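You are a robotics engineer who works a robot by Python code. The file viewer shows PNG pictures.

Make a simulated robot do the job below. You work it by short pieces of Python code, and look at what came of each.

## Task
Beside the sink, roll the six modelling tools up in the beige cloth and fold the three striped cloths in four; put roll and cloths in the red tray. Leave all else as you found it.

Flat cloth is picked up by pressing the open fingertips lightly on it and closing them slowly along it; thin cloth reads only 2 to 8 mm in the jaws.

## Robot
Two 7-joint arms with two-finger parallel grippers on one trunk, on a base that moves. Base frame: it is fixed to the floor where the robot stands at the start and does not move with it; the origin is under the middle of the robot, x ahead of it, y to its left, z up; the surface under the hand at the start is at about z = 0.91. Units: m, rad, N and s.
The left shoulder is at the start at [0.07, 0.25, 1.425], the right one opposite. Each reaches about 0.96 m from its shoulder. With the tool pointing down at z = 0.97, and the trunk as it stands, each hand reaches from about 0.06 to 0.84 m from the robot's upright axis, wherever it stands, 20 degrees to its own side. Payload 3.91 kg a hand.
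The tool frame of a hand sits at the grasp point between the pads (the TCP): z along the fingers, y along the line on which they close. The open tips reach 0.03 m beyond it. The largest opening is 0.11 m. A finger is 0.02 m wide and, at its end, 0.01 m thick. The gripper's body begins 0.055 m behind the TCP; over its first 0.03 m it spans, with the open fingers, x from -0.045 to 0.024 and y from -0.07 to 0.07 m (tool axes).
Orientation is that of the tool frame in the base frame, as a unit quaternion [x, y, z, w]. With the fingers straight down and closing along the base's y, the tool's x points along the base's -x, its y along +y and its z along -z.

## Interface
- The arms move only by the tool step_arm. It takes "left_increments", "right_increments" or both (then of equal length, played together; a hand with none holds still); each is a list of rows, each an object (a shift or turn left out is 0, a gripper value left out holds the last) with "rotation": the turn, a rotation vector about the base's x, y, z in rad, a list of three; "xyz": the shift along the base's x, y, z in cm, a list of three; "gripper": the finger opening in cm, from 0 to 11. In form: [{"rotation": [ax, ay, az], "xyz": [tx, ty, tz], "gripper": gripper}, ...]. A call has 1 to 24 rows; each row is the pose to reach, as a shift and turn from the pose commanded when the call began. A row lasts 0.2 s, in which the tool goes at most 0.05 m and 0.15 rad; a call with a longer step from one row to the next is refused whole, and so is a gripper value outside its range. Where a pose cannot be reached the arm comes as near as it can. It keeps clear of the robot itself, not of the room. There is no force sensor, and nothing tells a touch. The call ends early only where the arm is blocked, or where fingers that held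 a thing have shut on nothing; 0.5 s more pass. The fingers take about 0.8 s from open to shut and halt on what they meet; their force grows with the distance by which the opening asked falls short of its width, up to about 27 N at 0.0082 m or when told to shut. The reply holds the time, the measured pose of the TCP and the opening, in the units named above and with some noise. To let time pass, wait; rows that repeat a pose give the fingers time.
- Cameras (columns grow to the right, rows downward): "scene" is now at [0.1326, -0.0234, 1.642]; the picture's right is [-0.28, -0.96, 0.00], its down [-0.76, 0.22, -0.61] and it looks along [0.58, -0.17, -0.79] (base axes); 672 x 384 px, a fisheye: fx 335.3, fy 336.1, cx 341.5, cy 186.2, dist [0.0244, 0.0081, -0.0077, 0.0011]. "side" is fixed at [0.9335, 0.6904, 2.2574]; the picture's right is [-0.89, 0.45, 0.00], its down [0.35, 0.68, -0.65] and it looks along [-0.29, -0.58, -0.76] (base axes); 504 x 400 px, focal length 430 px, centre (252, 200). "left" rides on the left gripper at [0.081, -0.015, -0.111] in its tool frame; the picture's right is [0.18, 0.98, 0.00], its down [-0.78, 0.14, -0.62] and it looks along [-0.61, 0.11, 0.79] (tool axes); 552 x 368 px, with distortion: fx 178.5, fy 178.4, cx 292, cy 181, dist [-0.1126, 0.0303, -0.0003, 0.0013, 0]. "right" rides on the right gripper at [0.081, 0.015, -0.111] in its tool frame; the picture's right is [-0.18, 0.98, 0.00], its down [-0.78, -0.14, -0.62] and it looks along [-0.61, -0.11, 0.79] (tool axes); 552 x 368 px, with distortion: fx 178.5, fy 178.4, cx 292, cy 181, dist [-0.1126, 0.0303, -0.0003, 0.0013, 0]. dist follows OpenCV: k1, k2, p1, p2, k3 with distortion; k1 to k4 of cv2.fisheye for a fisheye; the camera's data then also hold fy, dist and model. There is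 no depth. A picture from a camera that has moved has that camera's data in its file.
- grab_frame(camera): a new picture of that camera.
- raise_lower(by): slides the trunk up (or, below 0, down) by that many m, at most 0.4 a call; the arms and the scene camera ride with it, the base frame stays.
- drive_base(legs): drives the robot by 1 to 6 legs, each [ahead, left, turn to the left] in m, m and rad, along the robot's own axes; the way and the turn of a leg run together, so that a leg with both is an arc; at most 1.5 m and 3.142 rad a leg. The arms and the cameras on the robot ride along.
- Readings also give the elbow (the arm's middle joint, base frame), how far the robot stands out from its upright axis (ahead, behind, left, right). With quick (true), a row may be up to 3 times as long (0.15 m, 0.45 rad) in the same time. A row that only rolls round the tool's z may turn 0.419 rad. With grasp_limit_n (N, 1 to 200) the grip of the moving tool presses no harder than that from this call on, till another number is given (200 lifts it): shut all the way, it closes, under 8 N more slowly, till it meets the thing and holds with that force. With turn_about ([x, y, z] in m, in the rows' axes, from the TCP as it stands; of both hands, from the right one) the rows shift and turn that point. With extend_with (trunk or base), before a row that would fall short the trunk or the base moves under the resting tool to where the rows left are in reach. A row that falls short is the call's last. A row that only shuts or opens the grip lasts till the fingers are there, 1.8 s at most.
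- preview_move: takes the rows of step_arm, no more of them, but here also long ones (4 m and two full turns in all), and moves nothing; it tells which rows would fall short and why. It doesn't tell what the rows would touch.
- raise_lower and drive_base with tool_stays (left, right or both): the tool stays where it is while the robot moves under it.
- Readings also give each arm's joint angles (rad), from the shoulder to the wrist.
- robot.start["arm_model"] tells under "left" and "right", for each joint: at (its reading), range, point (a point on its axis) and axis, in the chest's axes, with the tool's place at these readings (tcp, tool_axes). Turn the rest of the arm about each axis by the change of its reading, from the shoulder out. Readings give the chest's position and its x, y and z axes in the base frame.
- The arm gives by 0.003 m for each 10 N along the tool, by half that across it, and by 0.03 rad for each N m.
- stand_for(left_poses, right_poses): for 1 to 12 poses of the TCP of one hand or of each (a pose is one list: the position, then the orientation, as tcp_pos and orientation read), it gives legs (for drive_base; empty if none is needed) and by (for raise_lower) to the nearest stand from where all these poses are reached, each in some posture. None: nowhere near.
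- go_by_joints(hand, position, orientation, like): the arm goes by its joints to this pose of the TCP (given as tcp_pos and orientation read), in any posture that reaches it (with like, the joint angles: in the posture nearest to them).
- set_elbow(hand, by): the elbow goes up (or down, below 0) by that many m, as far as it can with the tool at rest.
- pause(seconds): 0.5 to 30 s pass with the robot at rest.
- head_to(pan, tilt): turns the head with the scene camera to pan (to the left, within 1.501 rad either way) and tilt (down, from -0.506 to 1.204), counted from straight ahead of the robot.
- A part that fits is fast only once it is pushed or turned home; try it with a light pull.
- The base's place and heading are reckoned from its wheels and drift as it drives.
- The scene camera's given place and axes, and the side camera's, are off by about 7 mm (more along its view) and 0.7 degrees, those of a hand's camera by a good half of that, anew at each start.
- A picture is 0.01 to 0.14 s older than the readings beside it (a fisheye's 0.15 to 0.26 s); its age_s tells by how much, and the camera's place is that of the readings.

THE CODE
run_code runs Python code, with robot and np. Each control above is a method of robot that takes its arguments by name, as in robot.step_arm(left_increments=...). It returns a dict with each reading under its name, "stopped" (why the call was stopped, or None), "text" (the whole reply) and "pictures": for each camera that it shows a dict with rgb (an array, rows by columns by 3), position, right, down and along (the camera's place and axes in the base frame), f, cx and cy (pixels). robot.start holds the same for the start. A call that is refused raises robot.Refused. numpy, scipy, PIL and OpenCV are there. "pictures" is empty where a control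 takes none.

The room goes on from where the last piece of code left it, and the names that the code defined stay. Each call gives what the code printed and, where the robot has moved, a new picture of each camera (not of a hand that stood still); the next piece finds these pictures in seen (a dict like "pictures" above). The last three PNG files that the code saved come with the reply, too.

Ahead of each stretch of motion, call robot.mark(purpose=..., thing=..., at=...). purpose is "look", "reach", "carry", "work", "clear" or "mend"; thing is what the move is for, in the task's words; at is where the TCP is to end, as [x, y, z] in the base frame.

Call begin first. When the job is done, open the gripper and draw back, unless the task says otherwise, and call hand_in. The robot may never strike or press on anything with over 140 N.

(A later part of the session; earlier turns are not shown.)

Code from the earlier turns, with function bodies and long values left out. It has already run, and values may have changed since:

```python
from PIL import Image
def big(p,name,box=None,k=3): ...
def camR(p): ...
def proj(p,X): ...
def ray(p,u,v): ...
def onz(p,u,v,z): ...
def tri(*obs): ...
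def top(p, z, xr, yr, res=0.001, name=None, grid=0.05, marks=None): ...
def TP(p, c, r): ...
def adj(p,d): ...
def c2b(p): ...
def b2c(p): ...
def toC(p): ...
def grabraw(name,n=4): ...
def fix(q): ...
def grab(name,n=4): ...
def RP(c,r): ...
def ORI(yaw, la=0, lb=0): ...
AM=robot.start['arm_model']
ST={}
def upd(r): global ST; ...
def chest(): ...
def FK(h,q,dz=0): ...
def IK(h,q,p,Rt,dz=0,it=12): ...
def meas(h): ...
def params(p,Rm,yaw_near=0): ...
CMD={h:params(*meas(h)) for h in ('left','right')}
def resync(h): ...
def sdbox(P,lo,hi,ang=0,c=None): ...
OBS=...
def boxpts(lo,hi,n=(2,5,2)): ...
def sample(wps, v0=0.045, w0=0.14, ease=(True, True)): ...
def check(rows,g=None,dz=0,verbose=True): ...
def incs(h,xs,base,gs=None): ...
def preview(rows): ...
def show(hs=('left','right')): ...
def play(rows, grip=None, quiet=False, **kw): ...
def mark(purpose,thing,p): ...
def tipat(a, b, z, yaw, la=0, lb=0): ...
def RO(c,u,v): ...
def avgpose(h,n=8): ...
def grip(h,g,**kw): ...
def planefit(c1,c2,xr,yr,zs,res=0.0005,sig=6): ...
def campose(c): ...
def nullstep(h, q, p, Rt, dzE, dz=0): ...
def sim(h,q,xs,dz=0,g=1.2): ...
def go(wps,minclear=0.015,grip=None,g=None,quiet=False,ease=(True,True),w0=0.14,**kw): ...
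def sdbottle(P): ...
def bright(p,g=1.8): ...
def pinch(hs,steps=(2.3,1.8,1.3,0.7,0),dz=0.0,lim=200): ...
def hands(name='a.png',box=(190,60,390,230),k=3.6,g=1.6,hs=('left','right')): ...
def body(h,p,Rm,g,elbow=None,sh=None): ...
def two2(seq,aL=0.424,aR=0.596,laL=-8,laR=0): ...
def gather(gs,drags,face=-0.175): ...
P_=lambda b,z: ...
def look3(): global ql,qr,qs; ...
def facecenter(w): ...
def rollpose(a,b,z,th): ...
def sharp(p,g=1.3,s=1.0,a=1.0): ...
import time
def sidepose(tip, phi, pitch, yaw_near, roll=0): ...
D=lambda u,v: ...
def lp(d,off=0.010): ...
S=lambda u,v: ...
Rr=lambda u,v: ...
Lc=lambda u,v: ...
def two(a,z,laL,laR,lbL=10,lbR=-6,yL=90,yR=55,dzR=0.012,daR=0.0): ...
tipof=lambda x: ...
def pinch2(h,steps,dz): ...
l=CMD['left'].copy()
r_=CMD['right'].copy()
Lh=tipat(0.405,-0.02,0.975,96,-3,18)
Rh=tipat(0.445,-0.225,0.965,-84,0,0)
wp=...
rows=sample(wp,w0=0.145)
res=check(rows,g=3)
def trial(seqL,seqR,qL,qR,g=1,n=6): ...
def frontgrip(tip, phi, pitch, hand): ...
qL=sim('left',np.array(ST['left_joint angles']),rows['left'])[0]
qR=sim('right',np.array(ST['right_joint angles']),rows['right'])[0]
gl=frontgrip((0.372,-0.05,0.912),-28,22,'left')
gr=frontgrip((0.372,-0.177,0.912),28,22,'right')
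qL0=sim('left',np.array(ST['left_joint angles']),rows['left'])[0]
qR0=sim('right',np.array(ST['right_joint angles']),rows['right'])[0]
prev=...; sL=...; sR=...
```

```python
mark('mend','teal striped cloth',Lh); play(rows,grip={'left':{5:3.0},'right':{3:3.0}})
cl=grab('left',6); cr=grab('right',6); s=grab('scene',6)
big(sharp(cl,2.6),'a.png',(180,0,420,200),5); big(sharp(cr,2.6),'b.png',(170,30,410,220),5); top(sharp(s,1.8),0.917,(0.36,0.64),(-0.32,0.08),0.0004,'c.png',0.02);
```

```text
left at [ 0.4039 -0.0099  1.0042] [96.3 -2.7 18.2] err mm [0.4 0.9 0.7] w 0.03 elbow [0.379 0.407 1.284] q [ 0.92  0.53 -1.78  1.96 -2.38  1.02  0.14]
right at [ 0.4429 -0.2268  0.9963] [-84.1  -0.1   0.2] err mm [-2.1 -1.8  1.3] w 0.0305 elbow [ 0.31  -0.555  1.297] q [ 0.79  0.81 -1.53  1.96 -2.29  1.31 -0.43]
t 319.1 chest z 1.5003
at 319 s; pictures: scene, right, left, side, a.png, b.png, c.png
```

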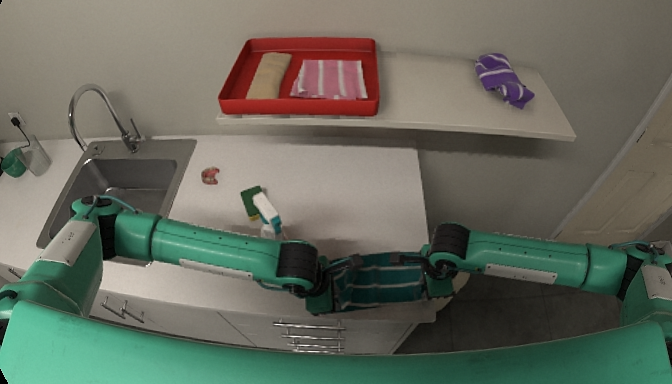

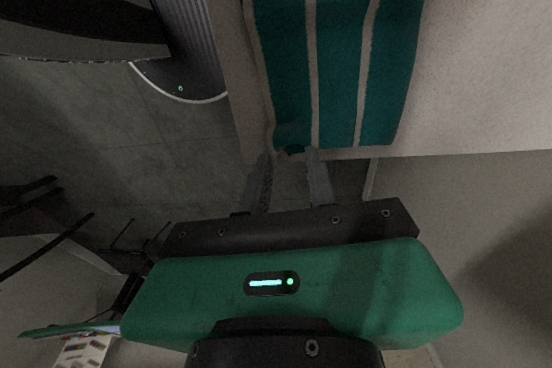

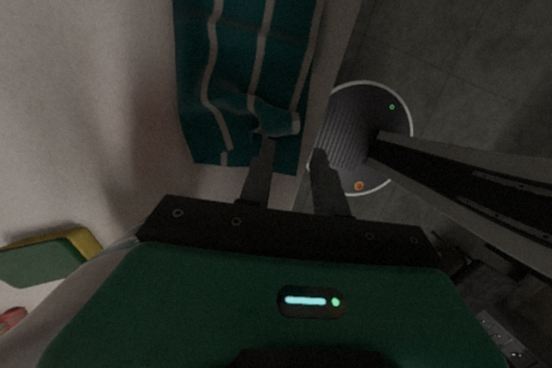

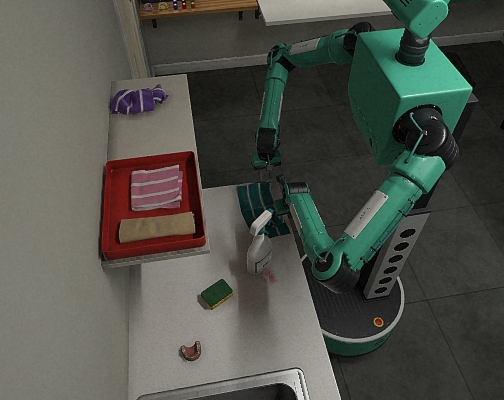

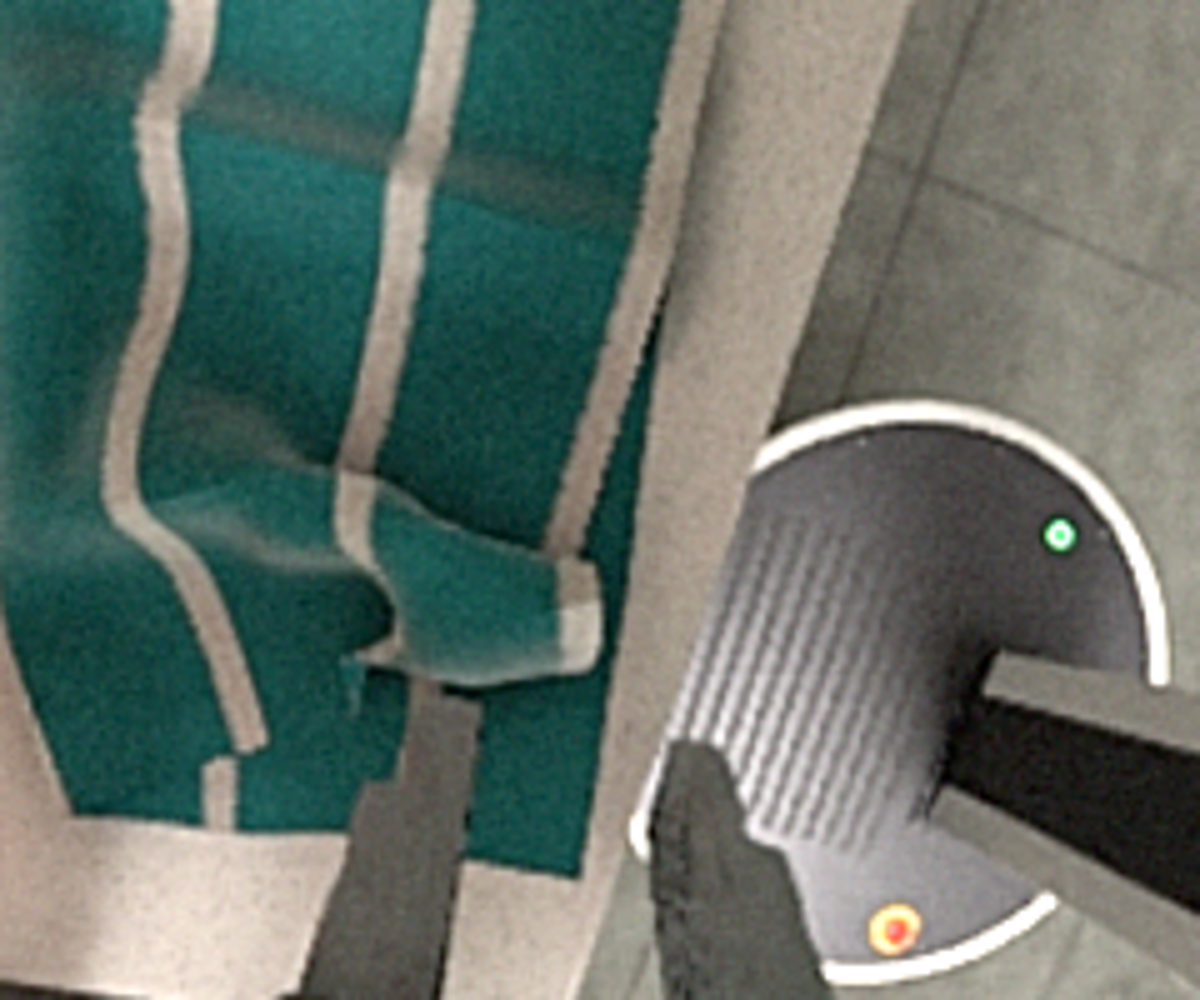

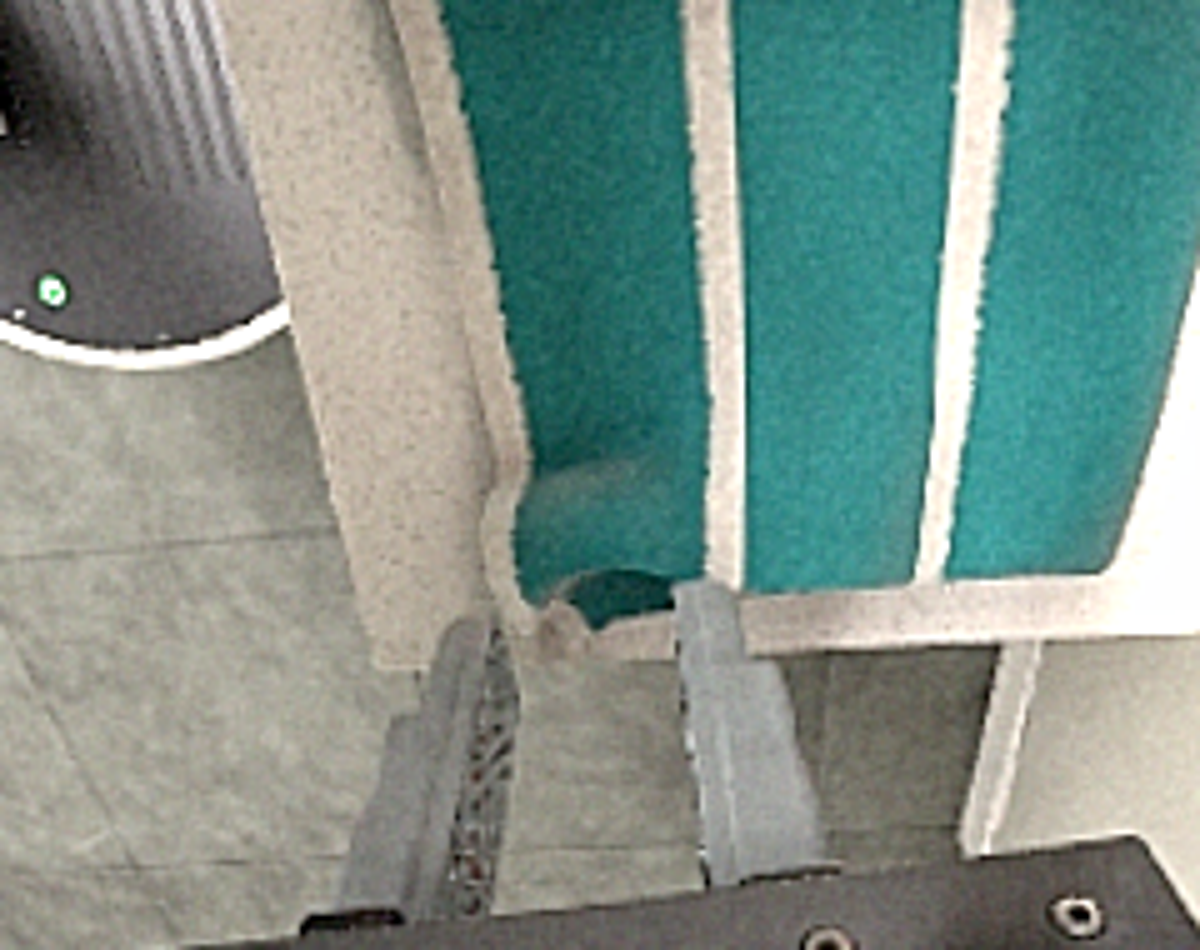

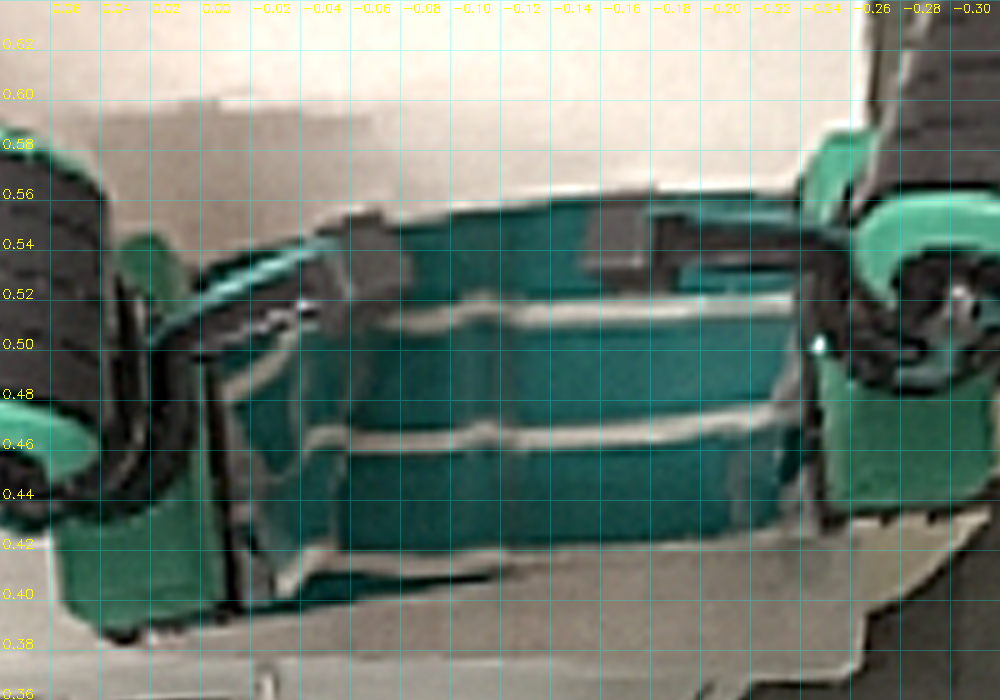

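```python
big(sharp(s,2.0),'a.png',(320,275,380,320),18); big(sharp(cl,2.8),'b.png',(235,85,315,150),13)
a=top(sharp(cr,2.6),0.917,(0.39,0.50),(-0.28,-0.17),0.00015,None,0.01); b=top(sharp(s,2.0),0.917,(0.39,0.50),(-0.28,-0.17),0.00015,None,0.01); Image.fromarray(np.hstack([a,b])).save('c.png')
```

```text
at 319 s; pictures: a.png, b.png, c.png
```

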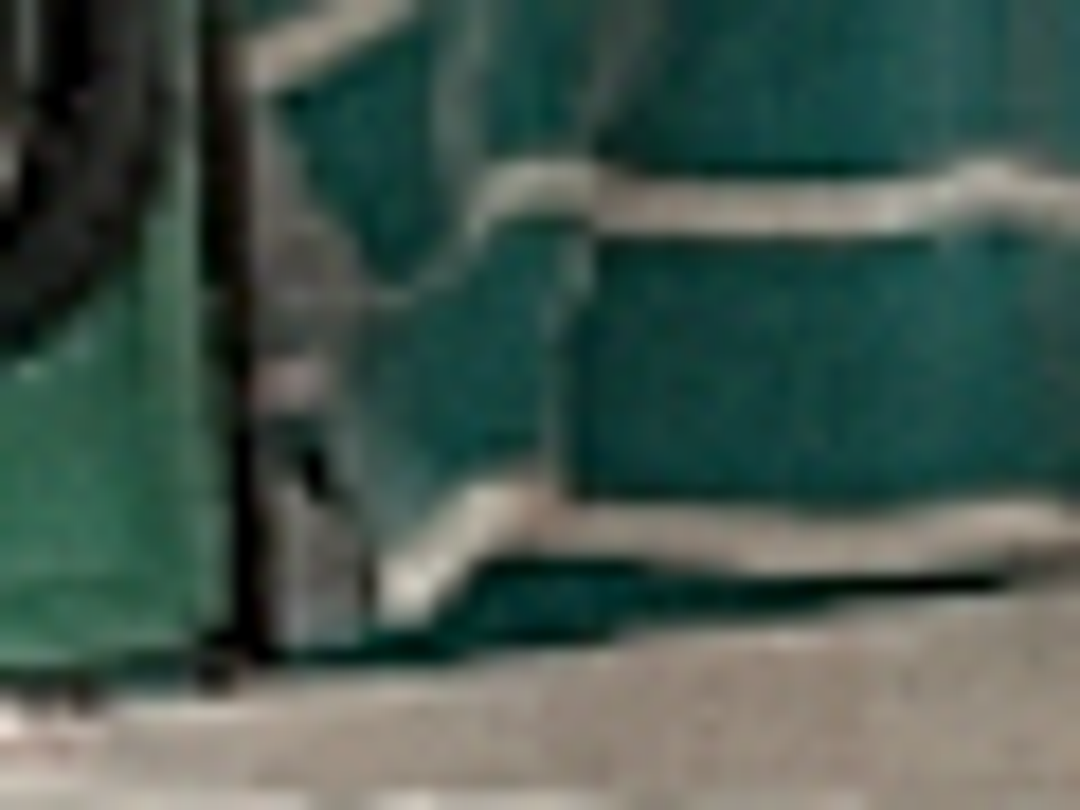

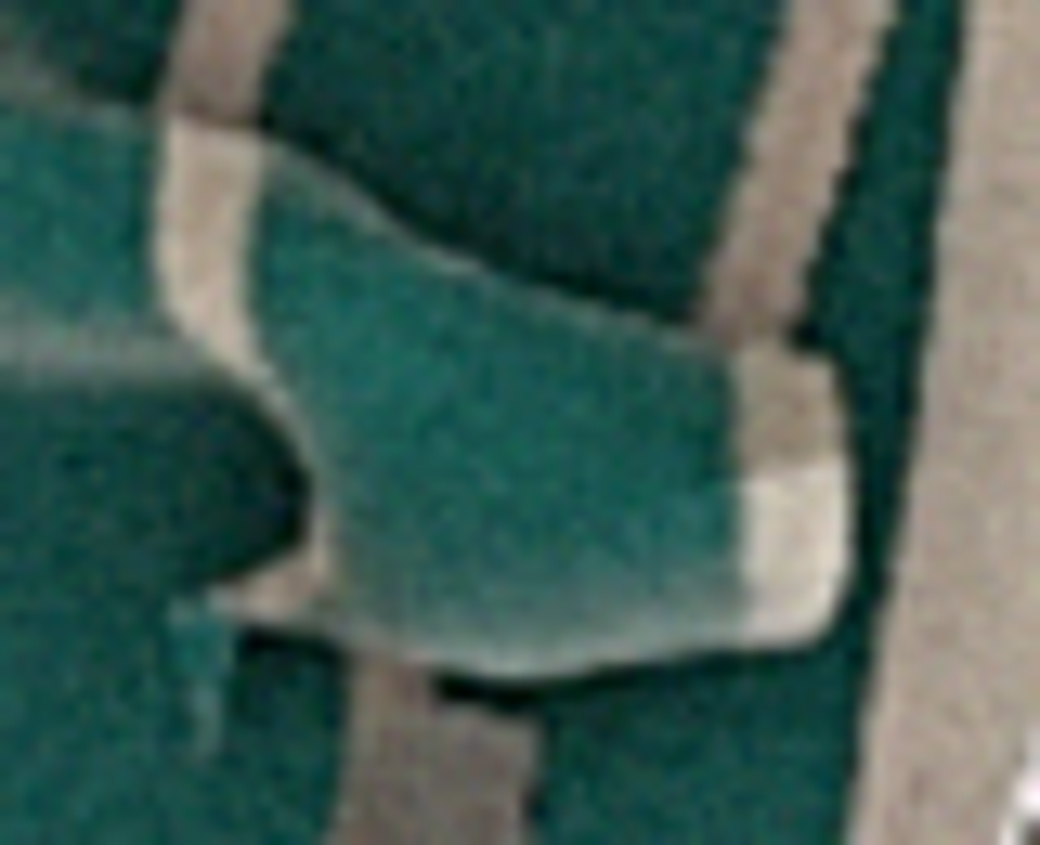

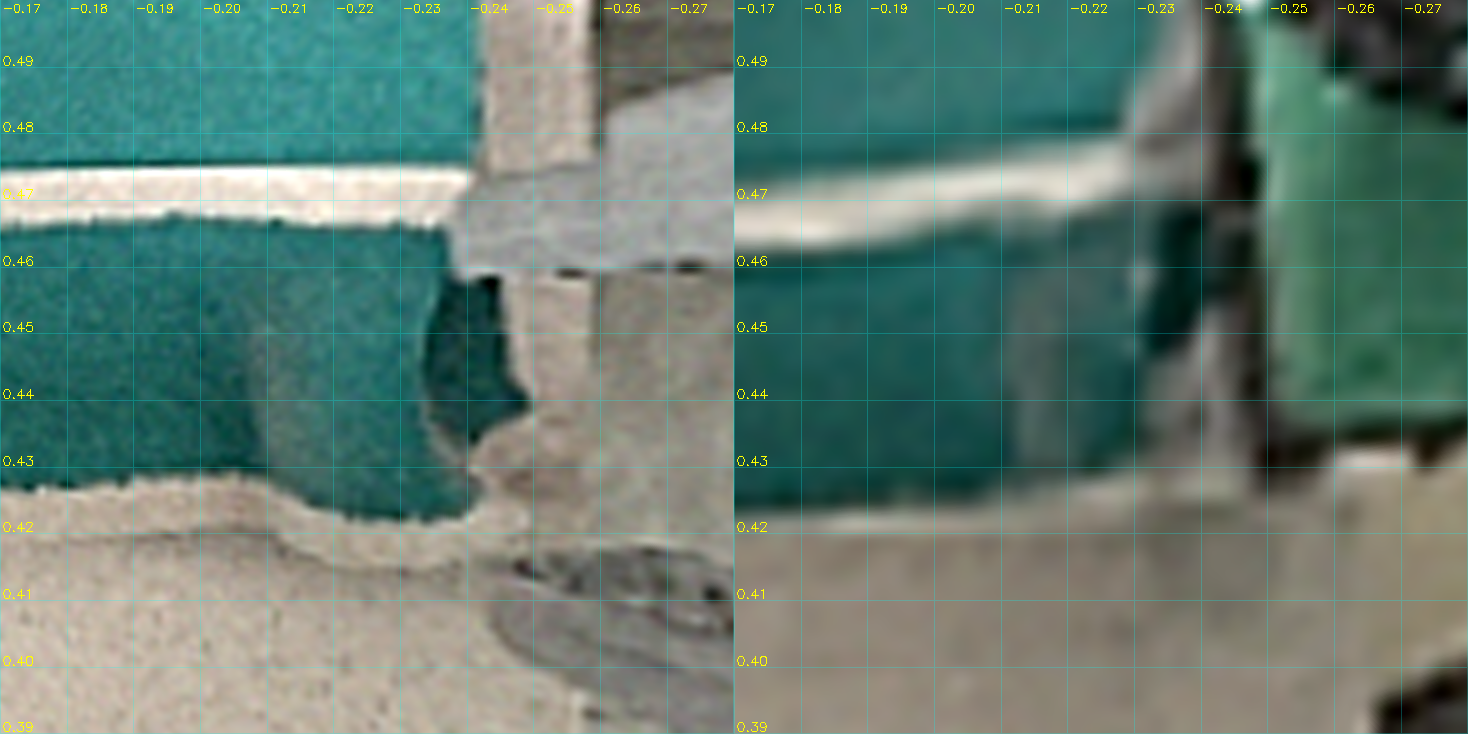

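```python
S=lambda u,v:(s,320+u/18-0.47,275+v/18-0.47); Lc=lambda u,v:(cl,235+u/13-0.46,85+v/13-0.46)
print('C1',tri(S(400,625),Lc(825,635)))
print('arch top W',tri(S(490,530),Lc(848,465)))
print('arch right W',tri(S(560,545),Lc(825,360)))
print('stripe2 arch',tri(S(540,180),Lc(205,220)))
for z in (0.92,0.935,0.95): print(z,onz(cl,235+825/13,85+635/13,z).round(3),onz(cl,235+520/13,85+680/13,z).round(3),onz(cl,235+825/13,85+360/13,z).round(3), onz(s,320+400/18,275+625/18,z).round(3))
```

```text
C1 (array([ 0.4002, -0.0331,  0.9187]), [0.0002, 0.0002])
arch top W (array([ 0.4052, -0.0461,  0.9472]), [0.0015, 0.0015])
arch right W (array([ 0.4081, -0.0548,  0.9322]), [0.0005, 0.0005])
stripe2 arch (array([ 0.4584, -0.0509,  0.9386]), [0.0006, 0.0006])
0.92 [ 0.4   -0.033  0.92 ] [ 0.425 -0.021  0.92 ] [ 0.407 -0.055  0.92 ] [ 0.399 -0.034  0.92 ]
0.935 [ 0.401 -0.034  0.935] [ 0.425 -0.023  0.935] [ 0.408 -0.055  0.935] [ 0.394 -0.034  0.935]
0.95 [ 0.403 -0.035  0.95 ] [ 0.424 -0.025  0.95 ] [ 0.409 -0.054  0.95 ] [ 0.39  -0.034  0.95 ]
at 319 s; pictures: none, as the robot has not moved
```

```python
R1=np.array([0.442,-0.223,0.939,-86,0,0]); mark('reach','teal striped cloth',R1)
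go({'right':[R1+[0,0,0.02,0,0,0],R1],'v':[0.025,0.015]},grip={'right':{0:2.6}},minclear=0.01)
cr=grab('right',6); big(sharp(cr,2.6),'b.png',(220,80,360,200),8)
```

```text
right rows 4 ik err 0.0001 lim 0.52 q [ 0.73  0.75 -1.55  1.81 -2.34  1.21 -0.43] elbow [ 0.307 -0.537  1.272]
{'arms': (0.047, 'cam', 'cam', 0)}
right at [ 0.4405 -0.2248  0.9443] [-86.   -0.2   0.1] err mm [-1.5 -1.8  5.3] w 0.0264 elbow [ 0.304 -0.541  1.274] q [ 0.72  0.76 -1.55  1.84 -2.35  1.22 -0.42]
t 320.3 chest z 1.5007
at 320 s; pictures: scene, right, side, b.png
```

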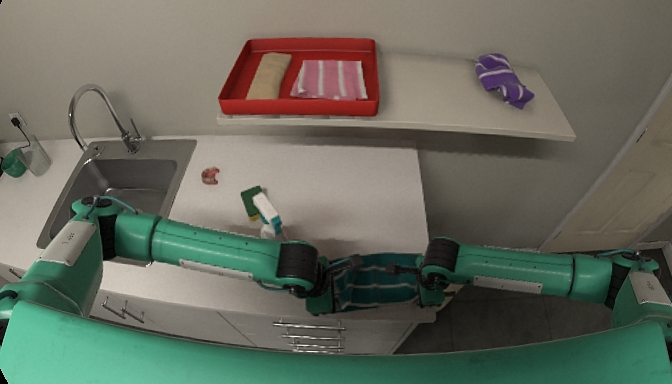

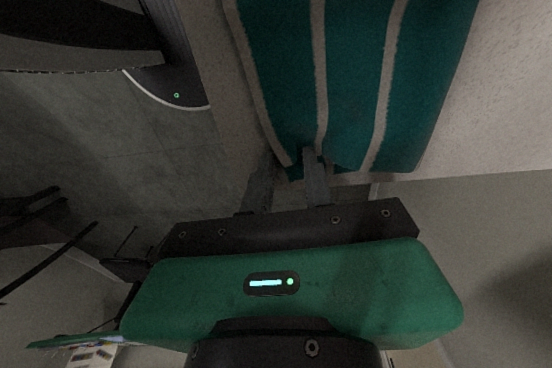

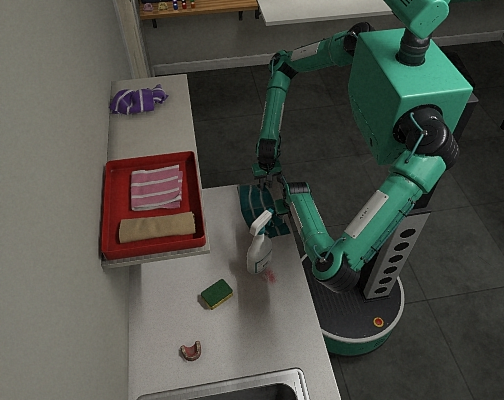

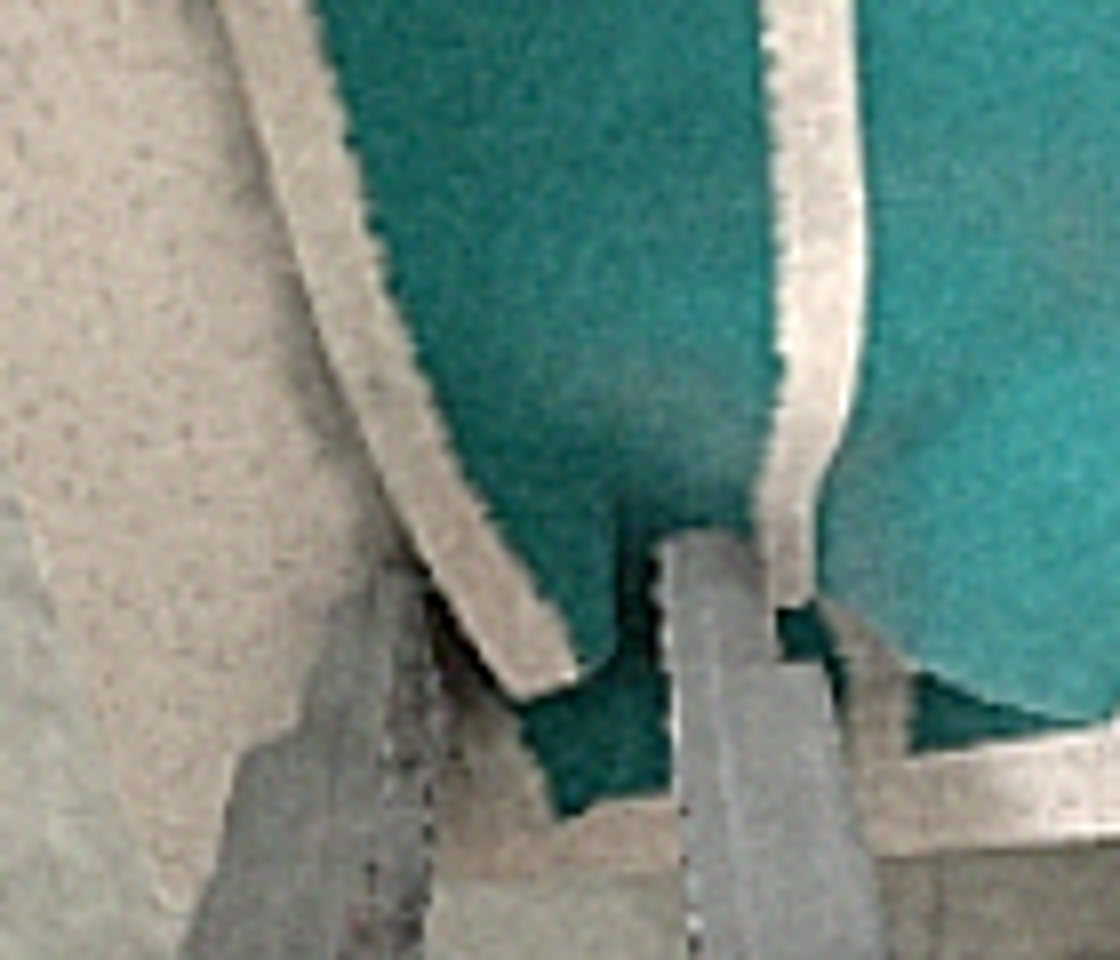

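```python
c=CMD['right'].copy(); mark('work','teal striped cloth',c)
rows={'right':np.array([c+[-0.001,0,0.001,0,0,0],c+[-0.004,0,0.0015,0,0,0],c+[-0.006,0,0.002,0,0,0]]),'k':np.zeros(3)}
play(rows,grip={'right':{0:1.9,1:1.2,2:0}})
go({'right':[c+[-0.003,0.004,0.03,0,0,0],c+[0.004,0.012,0.06,0,0,0]],'v':[0.015,0.025]})
cr=grab('right',4); big(sharp(cr,2.6),'b.png',(190,20,420,200),5)
```

```text
right at [ 0.4355 -0.2244  0.9446] [-86.1  -0.1  -0.2] err mm [-0.5 -1.4  3.6] w 0.0065 elbow [ 0.302 -0.543  1.274] q [ 0.72  0.77 -1.55  1.86 -2.36  1.22 -0.41]
t 321.3 chest z 1.5002
right rows 5 ik err 0.0002 lim 0.52 q [ 0.79  0.77 -1.51  1.94 -2.28  1.33 -0.4 ] elbow [ 0.317 -0.544  1.29 ]
{'arms': (0.031, 'cam', 'cam', 4)}
right at [ 0.4441 -0.2115  1.0009] [-86.    0.1  -0.2] err mm [-1.9 -0.5  1.9] w 0.0024 elbow [ 0.315 -0.546  1.29 ] q [ 0.78  0.78 -1.51  1.96 -2.29  1.34 -0.39]
t 323.2 chest z 1.5003
at 323 s; pictures: scene, right, side, b.png
```

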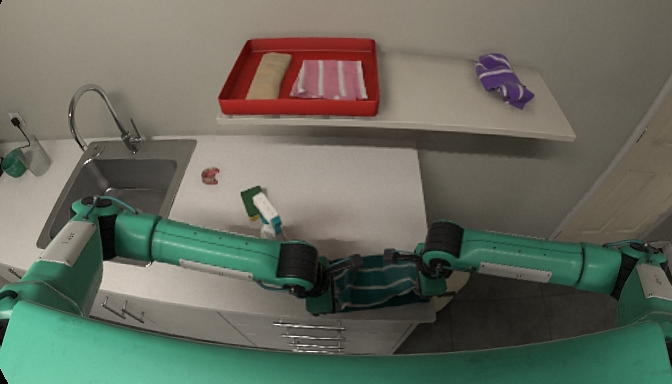

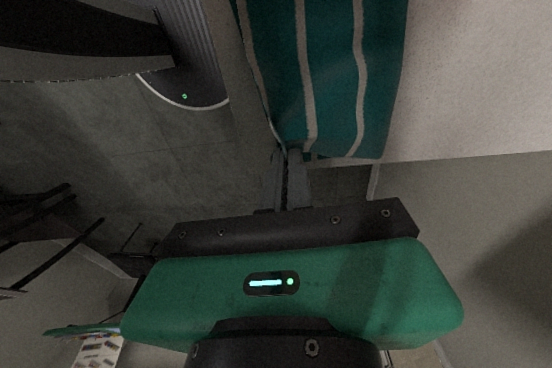

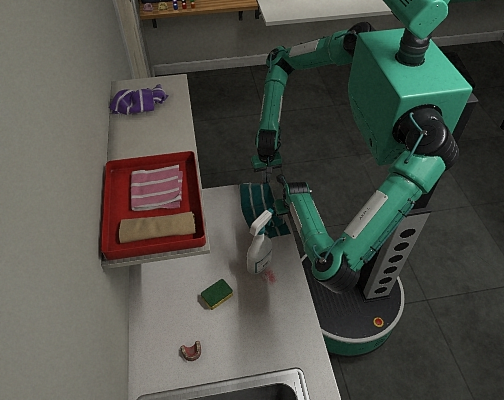

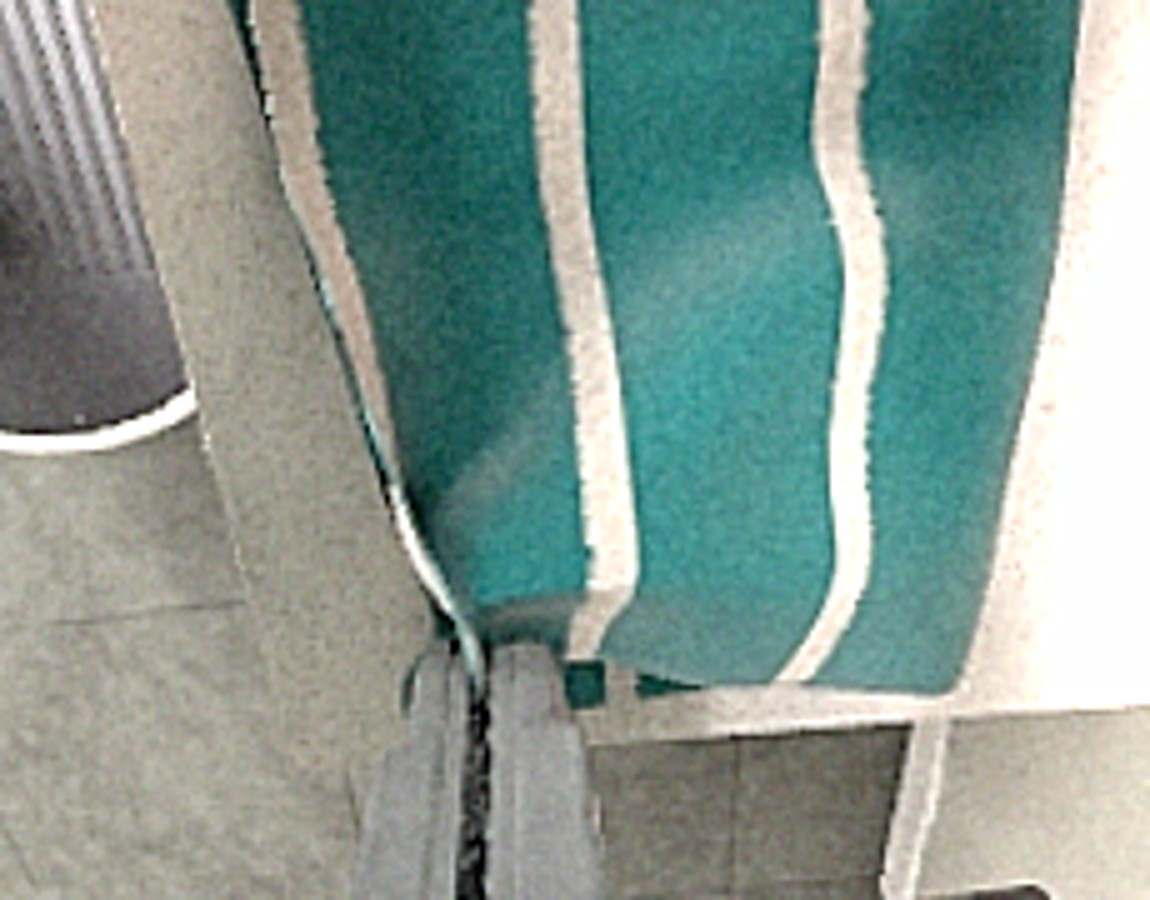

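```python
Pre=sidepose((0.475,-0.02,1.235),-75,22,120)
wp={'left':[[0.385,0.02,1.05,98,-7,18],[0.375,0.035,1.16,101,-10,32],[0.42,0.025,1.24,104,-14,52],Pre],
    'right':[tipat(0.46,-0.21,1.06,-87,0,-3),tipat(0.48,-0.19,1.19,-88,0,-8),tipat(0.495,-0.175,1.34,-90,0,-14),tipat(0.50,-0.17,1.45,-90,0,-18)],'v':[0.035,0.04,0.04,0.03]}
rows=sample(wp); res=check(rows,g=3); print(res['arms'],len(rows['k'])); r=preview(rows)
assert 'every row' in r['text'] and res[('left','bottle')][0]>0.02 and res['arms'][0]>0.03
mark('mend','teal striped cloth',wp['right'][-1]); play(rows); time.sleep(2.5)
s=grab('scene',2); sd=grab('side',2); cl=grab('left',2)
big(sharp(s,1.4),'a.png',(340,90,490,280),5.5); big(sharp(sd,1.5),'b.png',(205,70,305,200),7); big(sharp(cl,1.9),'c.png',(190,0,400,220),4.5)
```

```text
left rows 15 ik err 0.0001 lim 0.08 q [ 1.03  0.92 -1.54  2.24 -2.16  0.27  0.08] elbow [0.318 0.529 1.369]
right rows 15 ik err 0.0000 lim 0.25 q [ 1.46  0.78 -0.97  2.06 -1.3   1.76 -0.23] elbow [ 0.4   -0.547  1.48 ]
{('left', 'bottle'): (0.034, 'body', 0), 'arms': (0.037, 'cam', 'cam', 0)}
(0.037, 'cam', 'cam', 0) 15
every row is in reach
left at [0.4676 0.0073 1.2471] [104.9 -17.5  65.8] err mm [-0.2  0.4  0.9] w 0.03 elbow [0.315 0.531 1.367] q [ 1.02  0.93 -1.53  2.25 -2.17  0.28  0.09]
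right at [ 0.4979 -0.1813  1.4794] [-90.2   0.1 -17.8] err mm [-2.1 -2.1  0.9] w 0.0024 elbow [ 0.4   -0.547  1.477] q [ 1.45  0.78 -0.94  2.08 -1.29  1.78 -0.21]
t 327.4 chest z 1.5
at 330 s; pictures: scene, right, left, side, a.png, b.png, c.png
```

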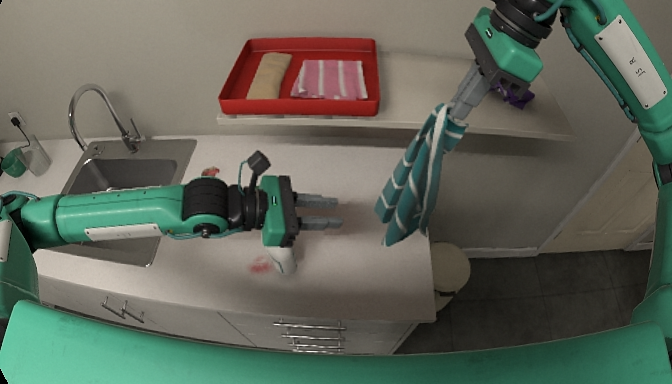

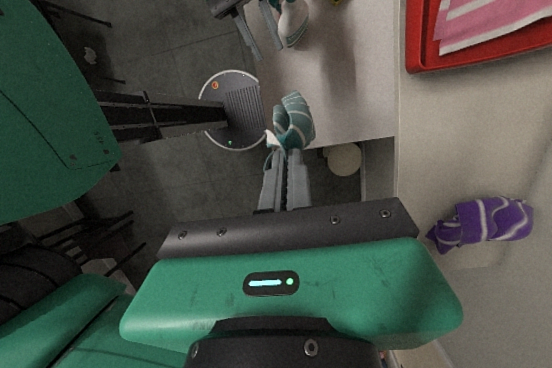

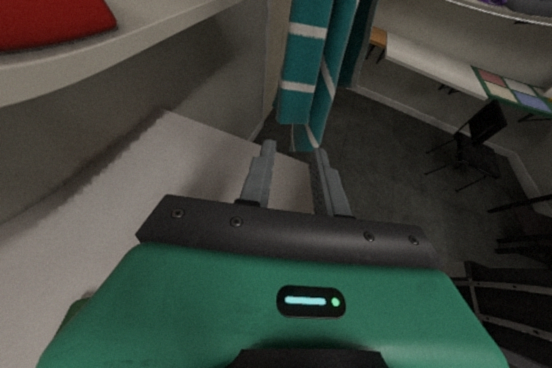

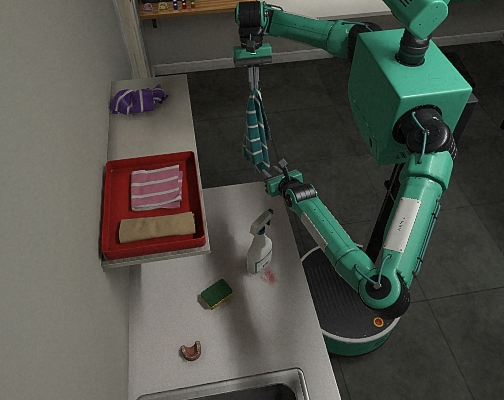

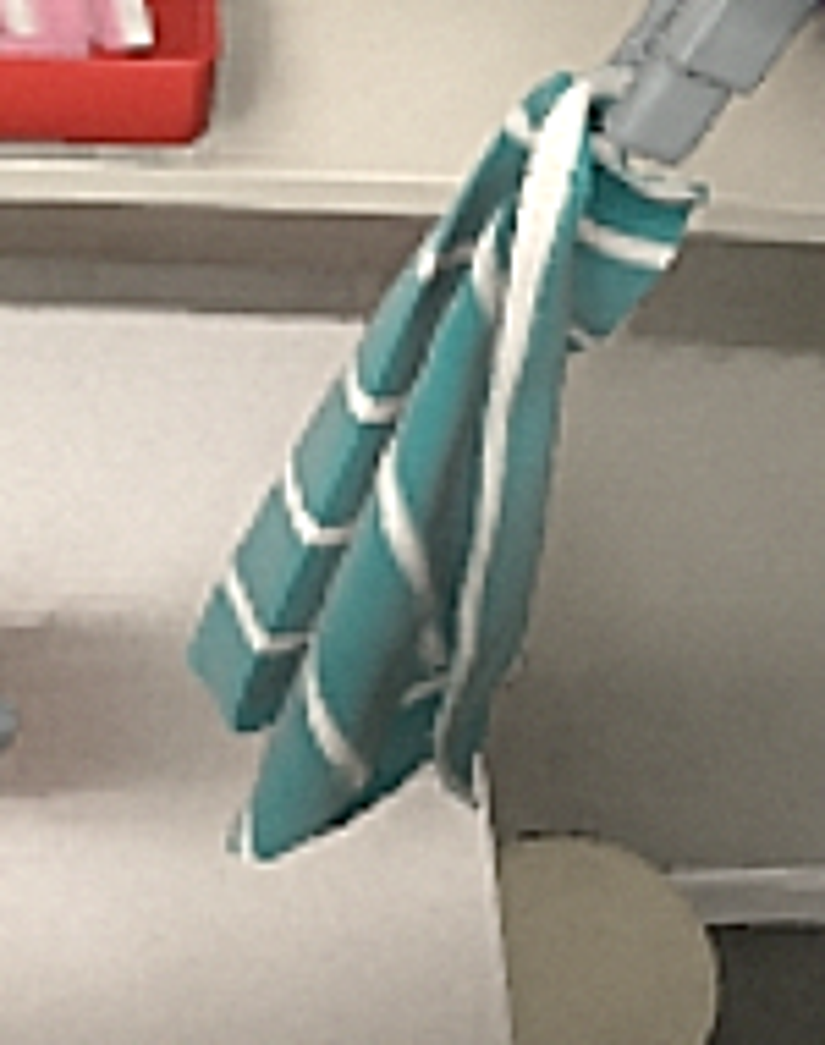

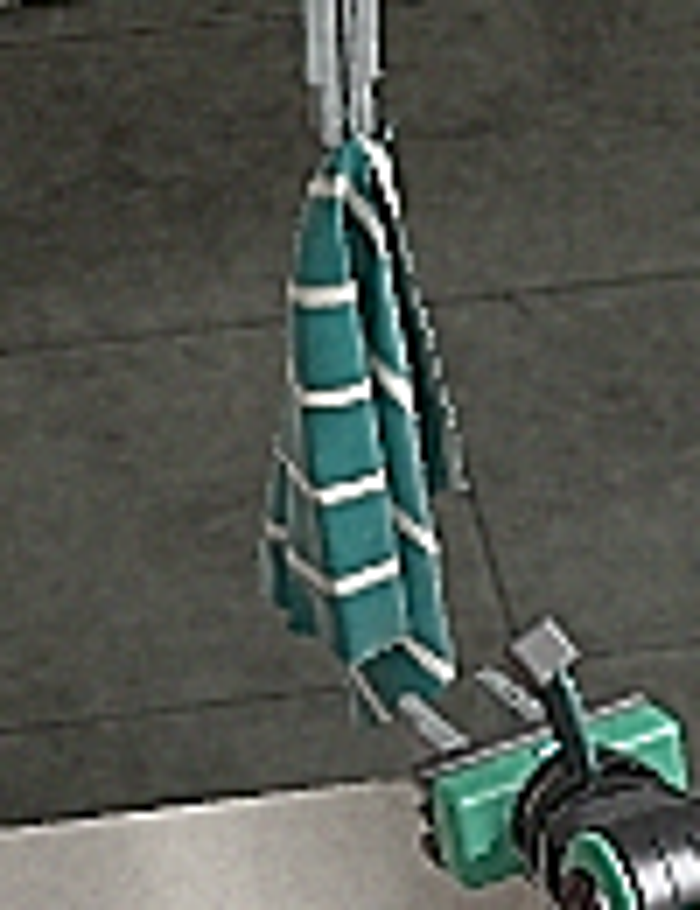

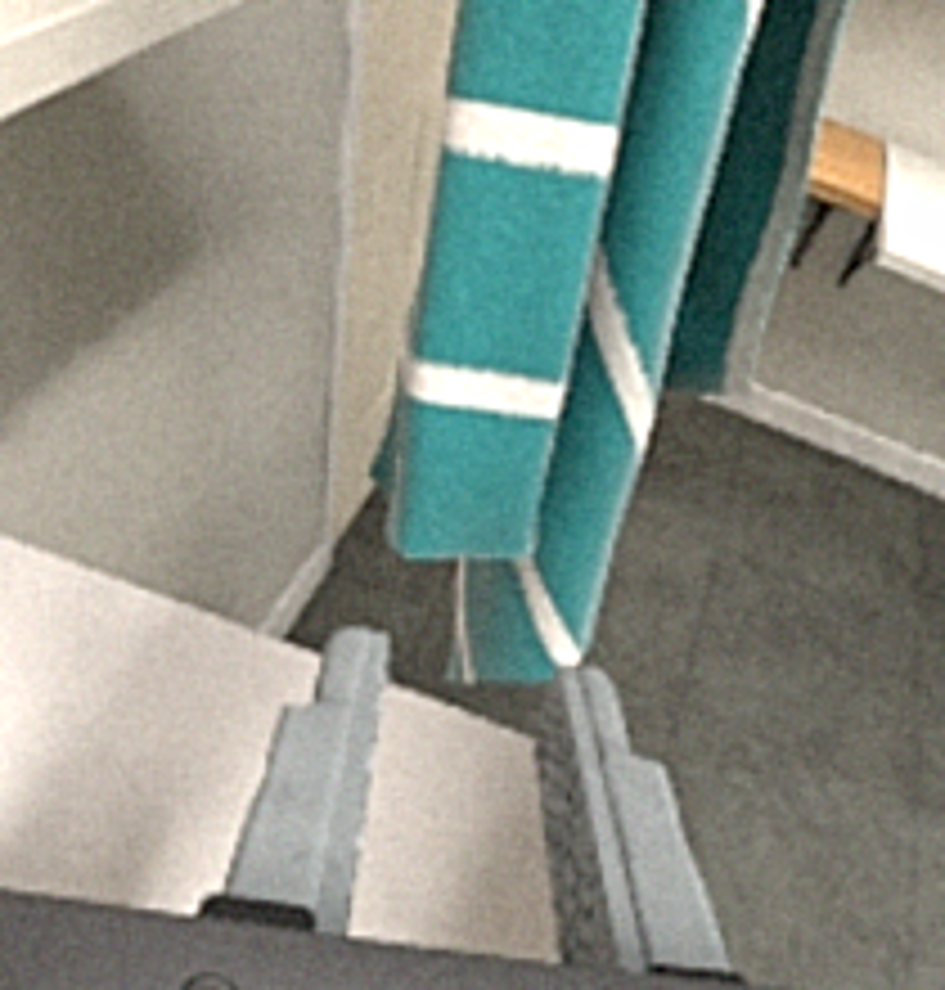

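```python
s=grab('scene',8); sd=grab('side',8); cr=grab('right',6); cl=grab('left',6)
big(sharp(s,1.3),'a.png',(415,85,485,165),13); big(sharp(cr,1.6),'b.png',(235,80,345,190),9); big(sharp(sd,1.5),'c.png',(230,75,285,150),13)
```

```text
at 330 s; pictures: a.png, b.png, c.png
```

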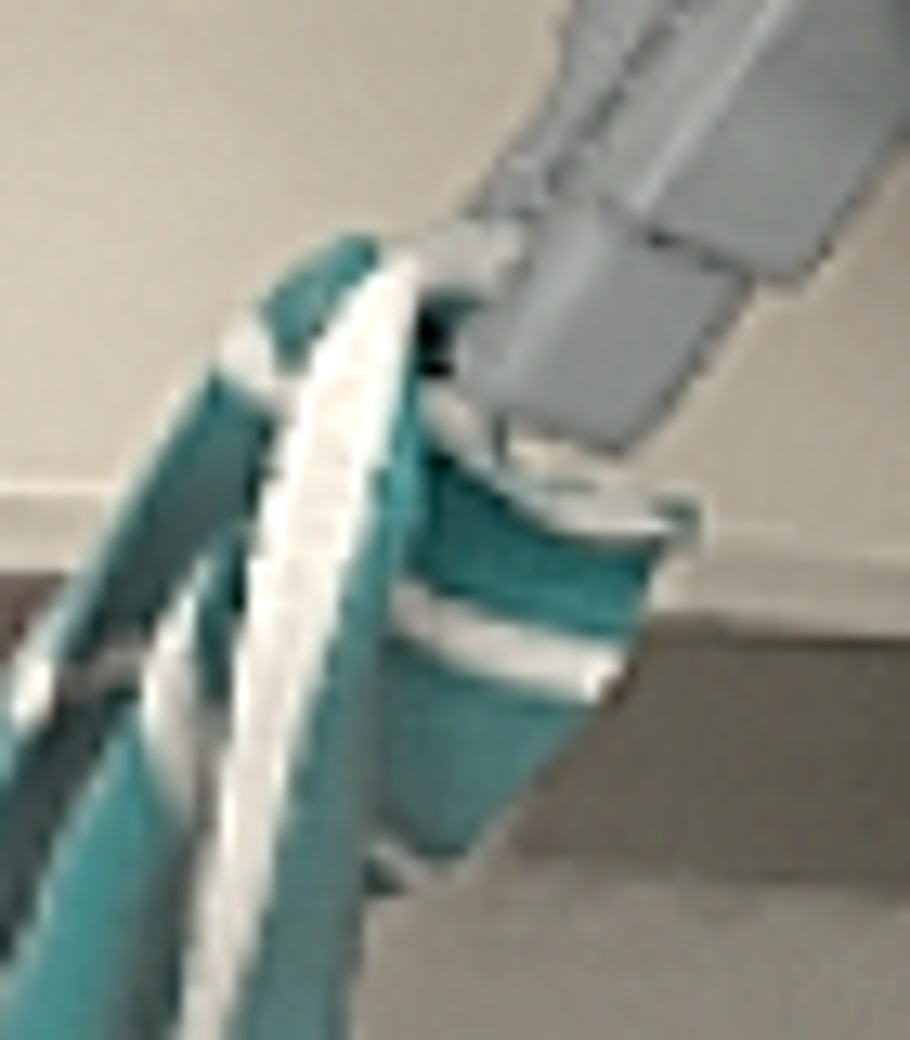

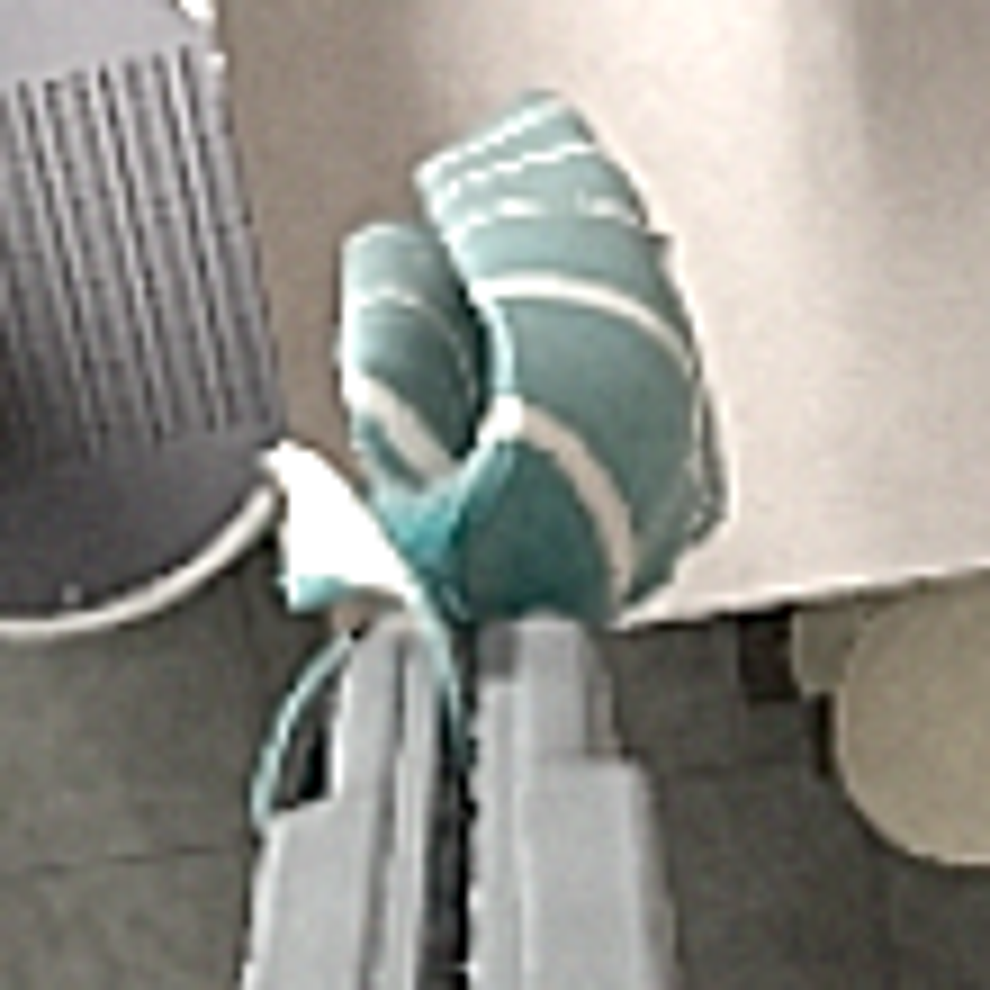

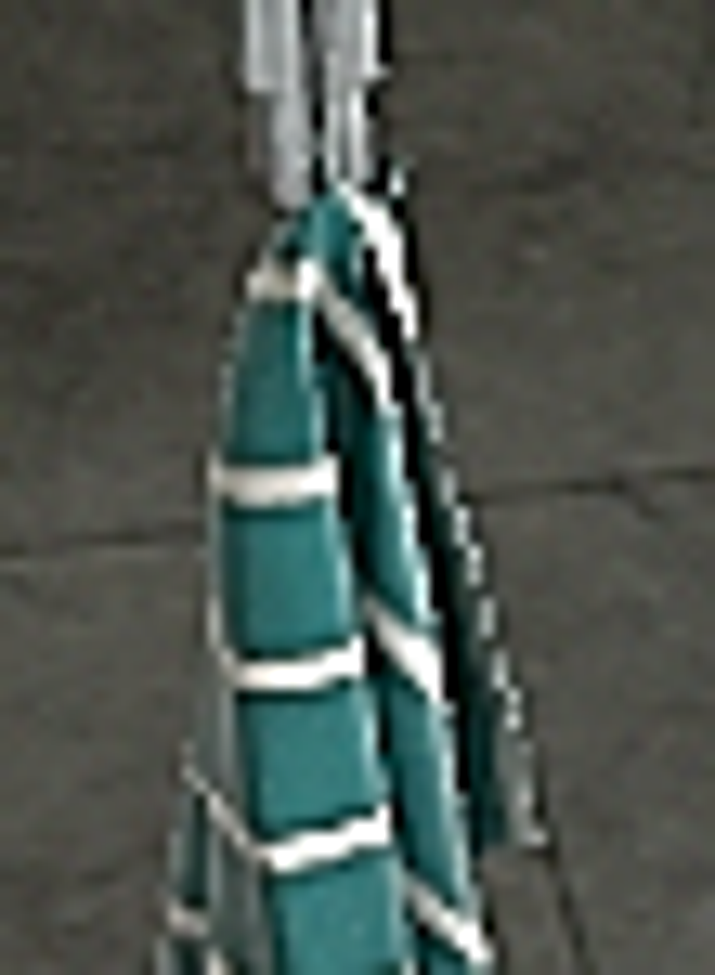

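```python
show()
s=grab('scene',6); sd=grab('side',6); cl=grab('left',6)
big(sharp(s,1.4),'a.png',(365,170,455,255),11); big(sharp(cl,1.9),'c.png',(250,0,400,165),6); big(sharp(sd,1.5),'b.png',(235,110,285,180),13)
```

```text
left at [0.4676 0.0073 1.2471] [104.9 -17.5  65.8] err mm [-0.2  0.4  0.9] w 0.03 elbow [0.315 0.531 1.367] q [ 1.02  0.93 -1.53  2.25 -2.17  0.28  0.09]
right at [ 0.4979 -0.1813  1.4794] [-90.2   0.1 -17.8] err mm [-2.1 -2.1  0.9] w 0.0024 elbow [ 0.4   -0.547  1.477] q [ 1.45  0.78 -0.94  2.08 -1.29  1.78 -0.21]
t 327.4 chest z 1.5
at 330 s; pictures: a.png, c.png, b.png
```

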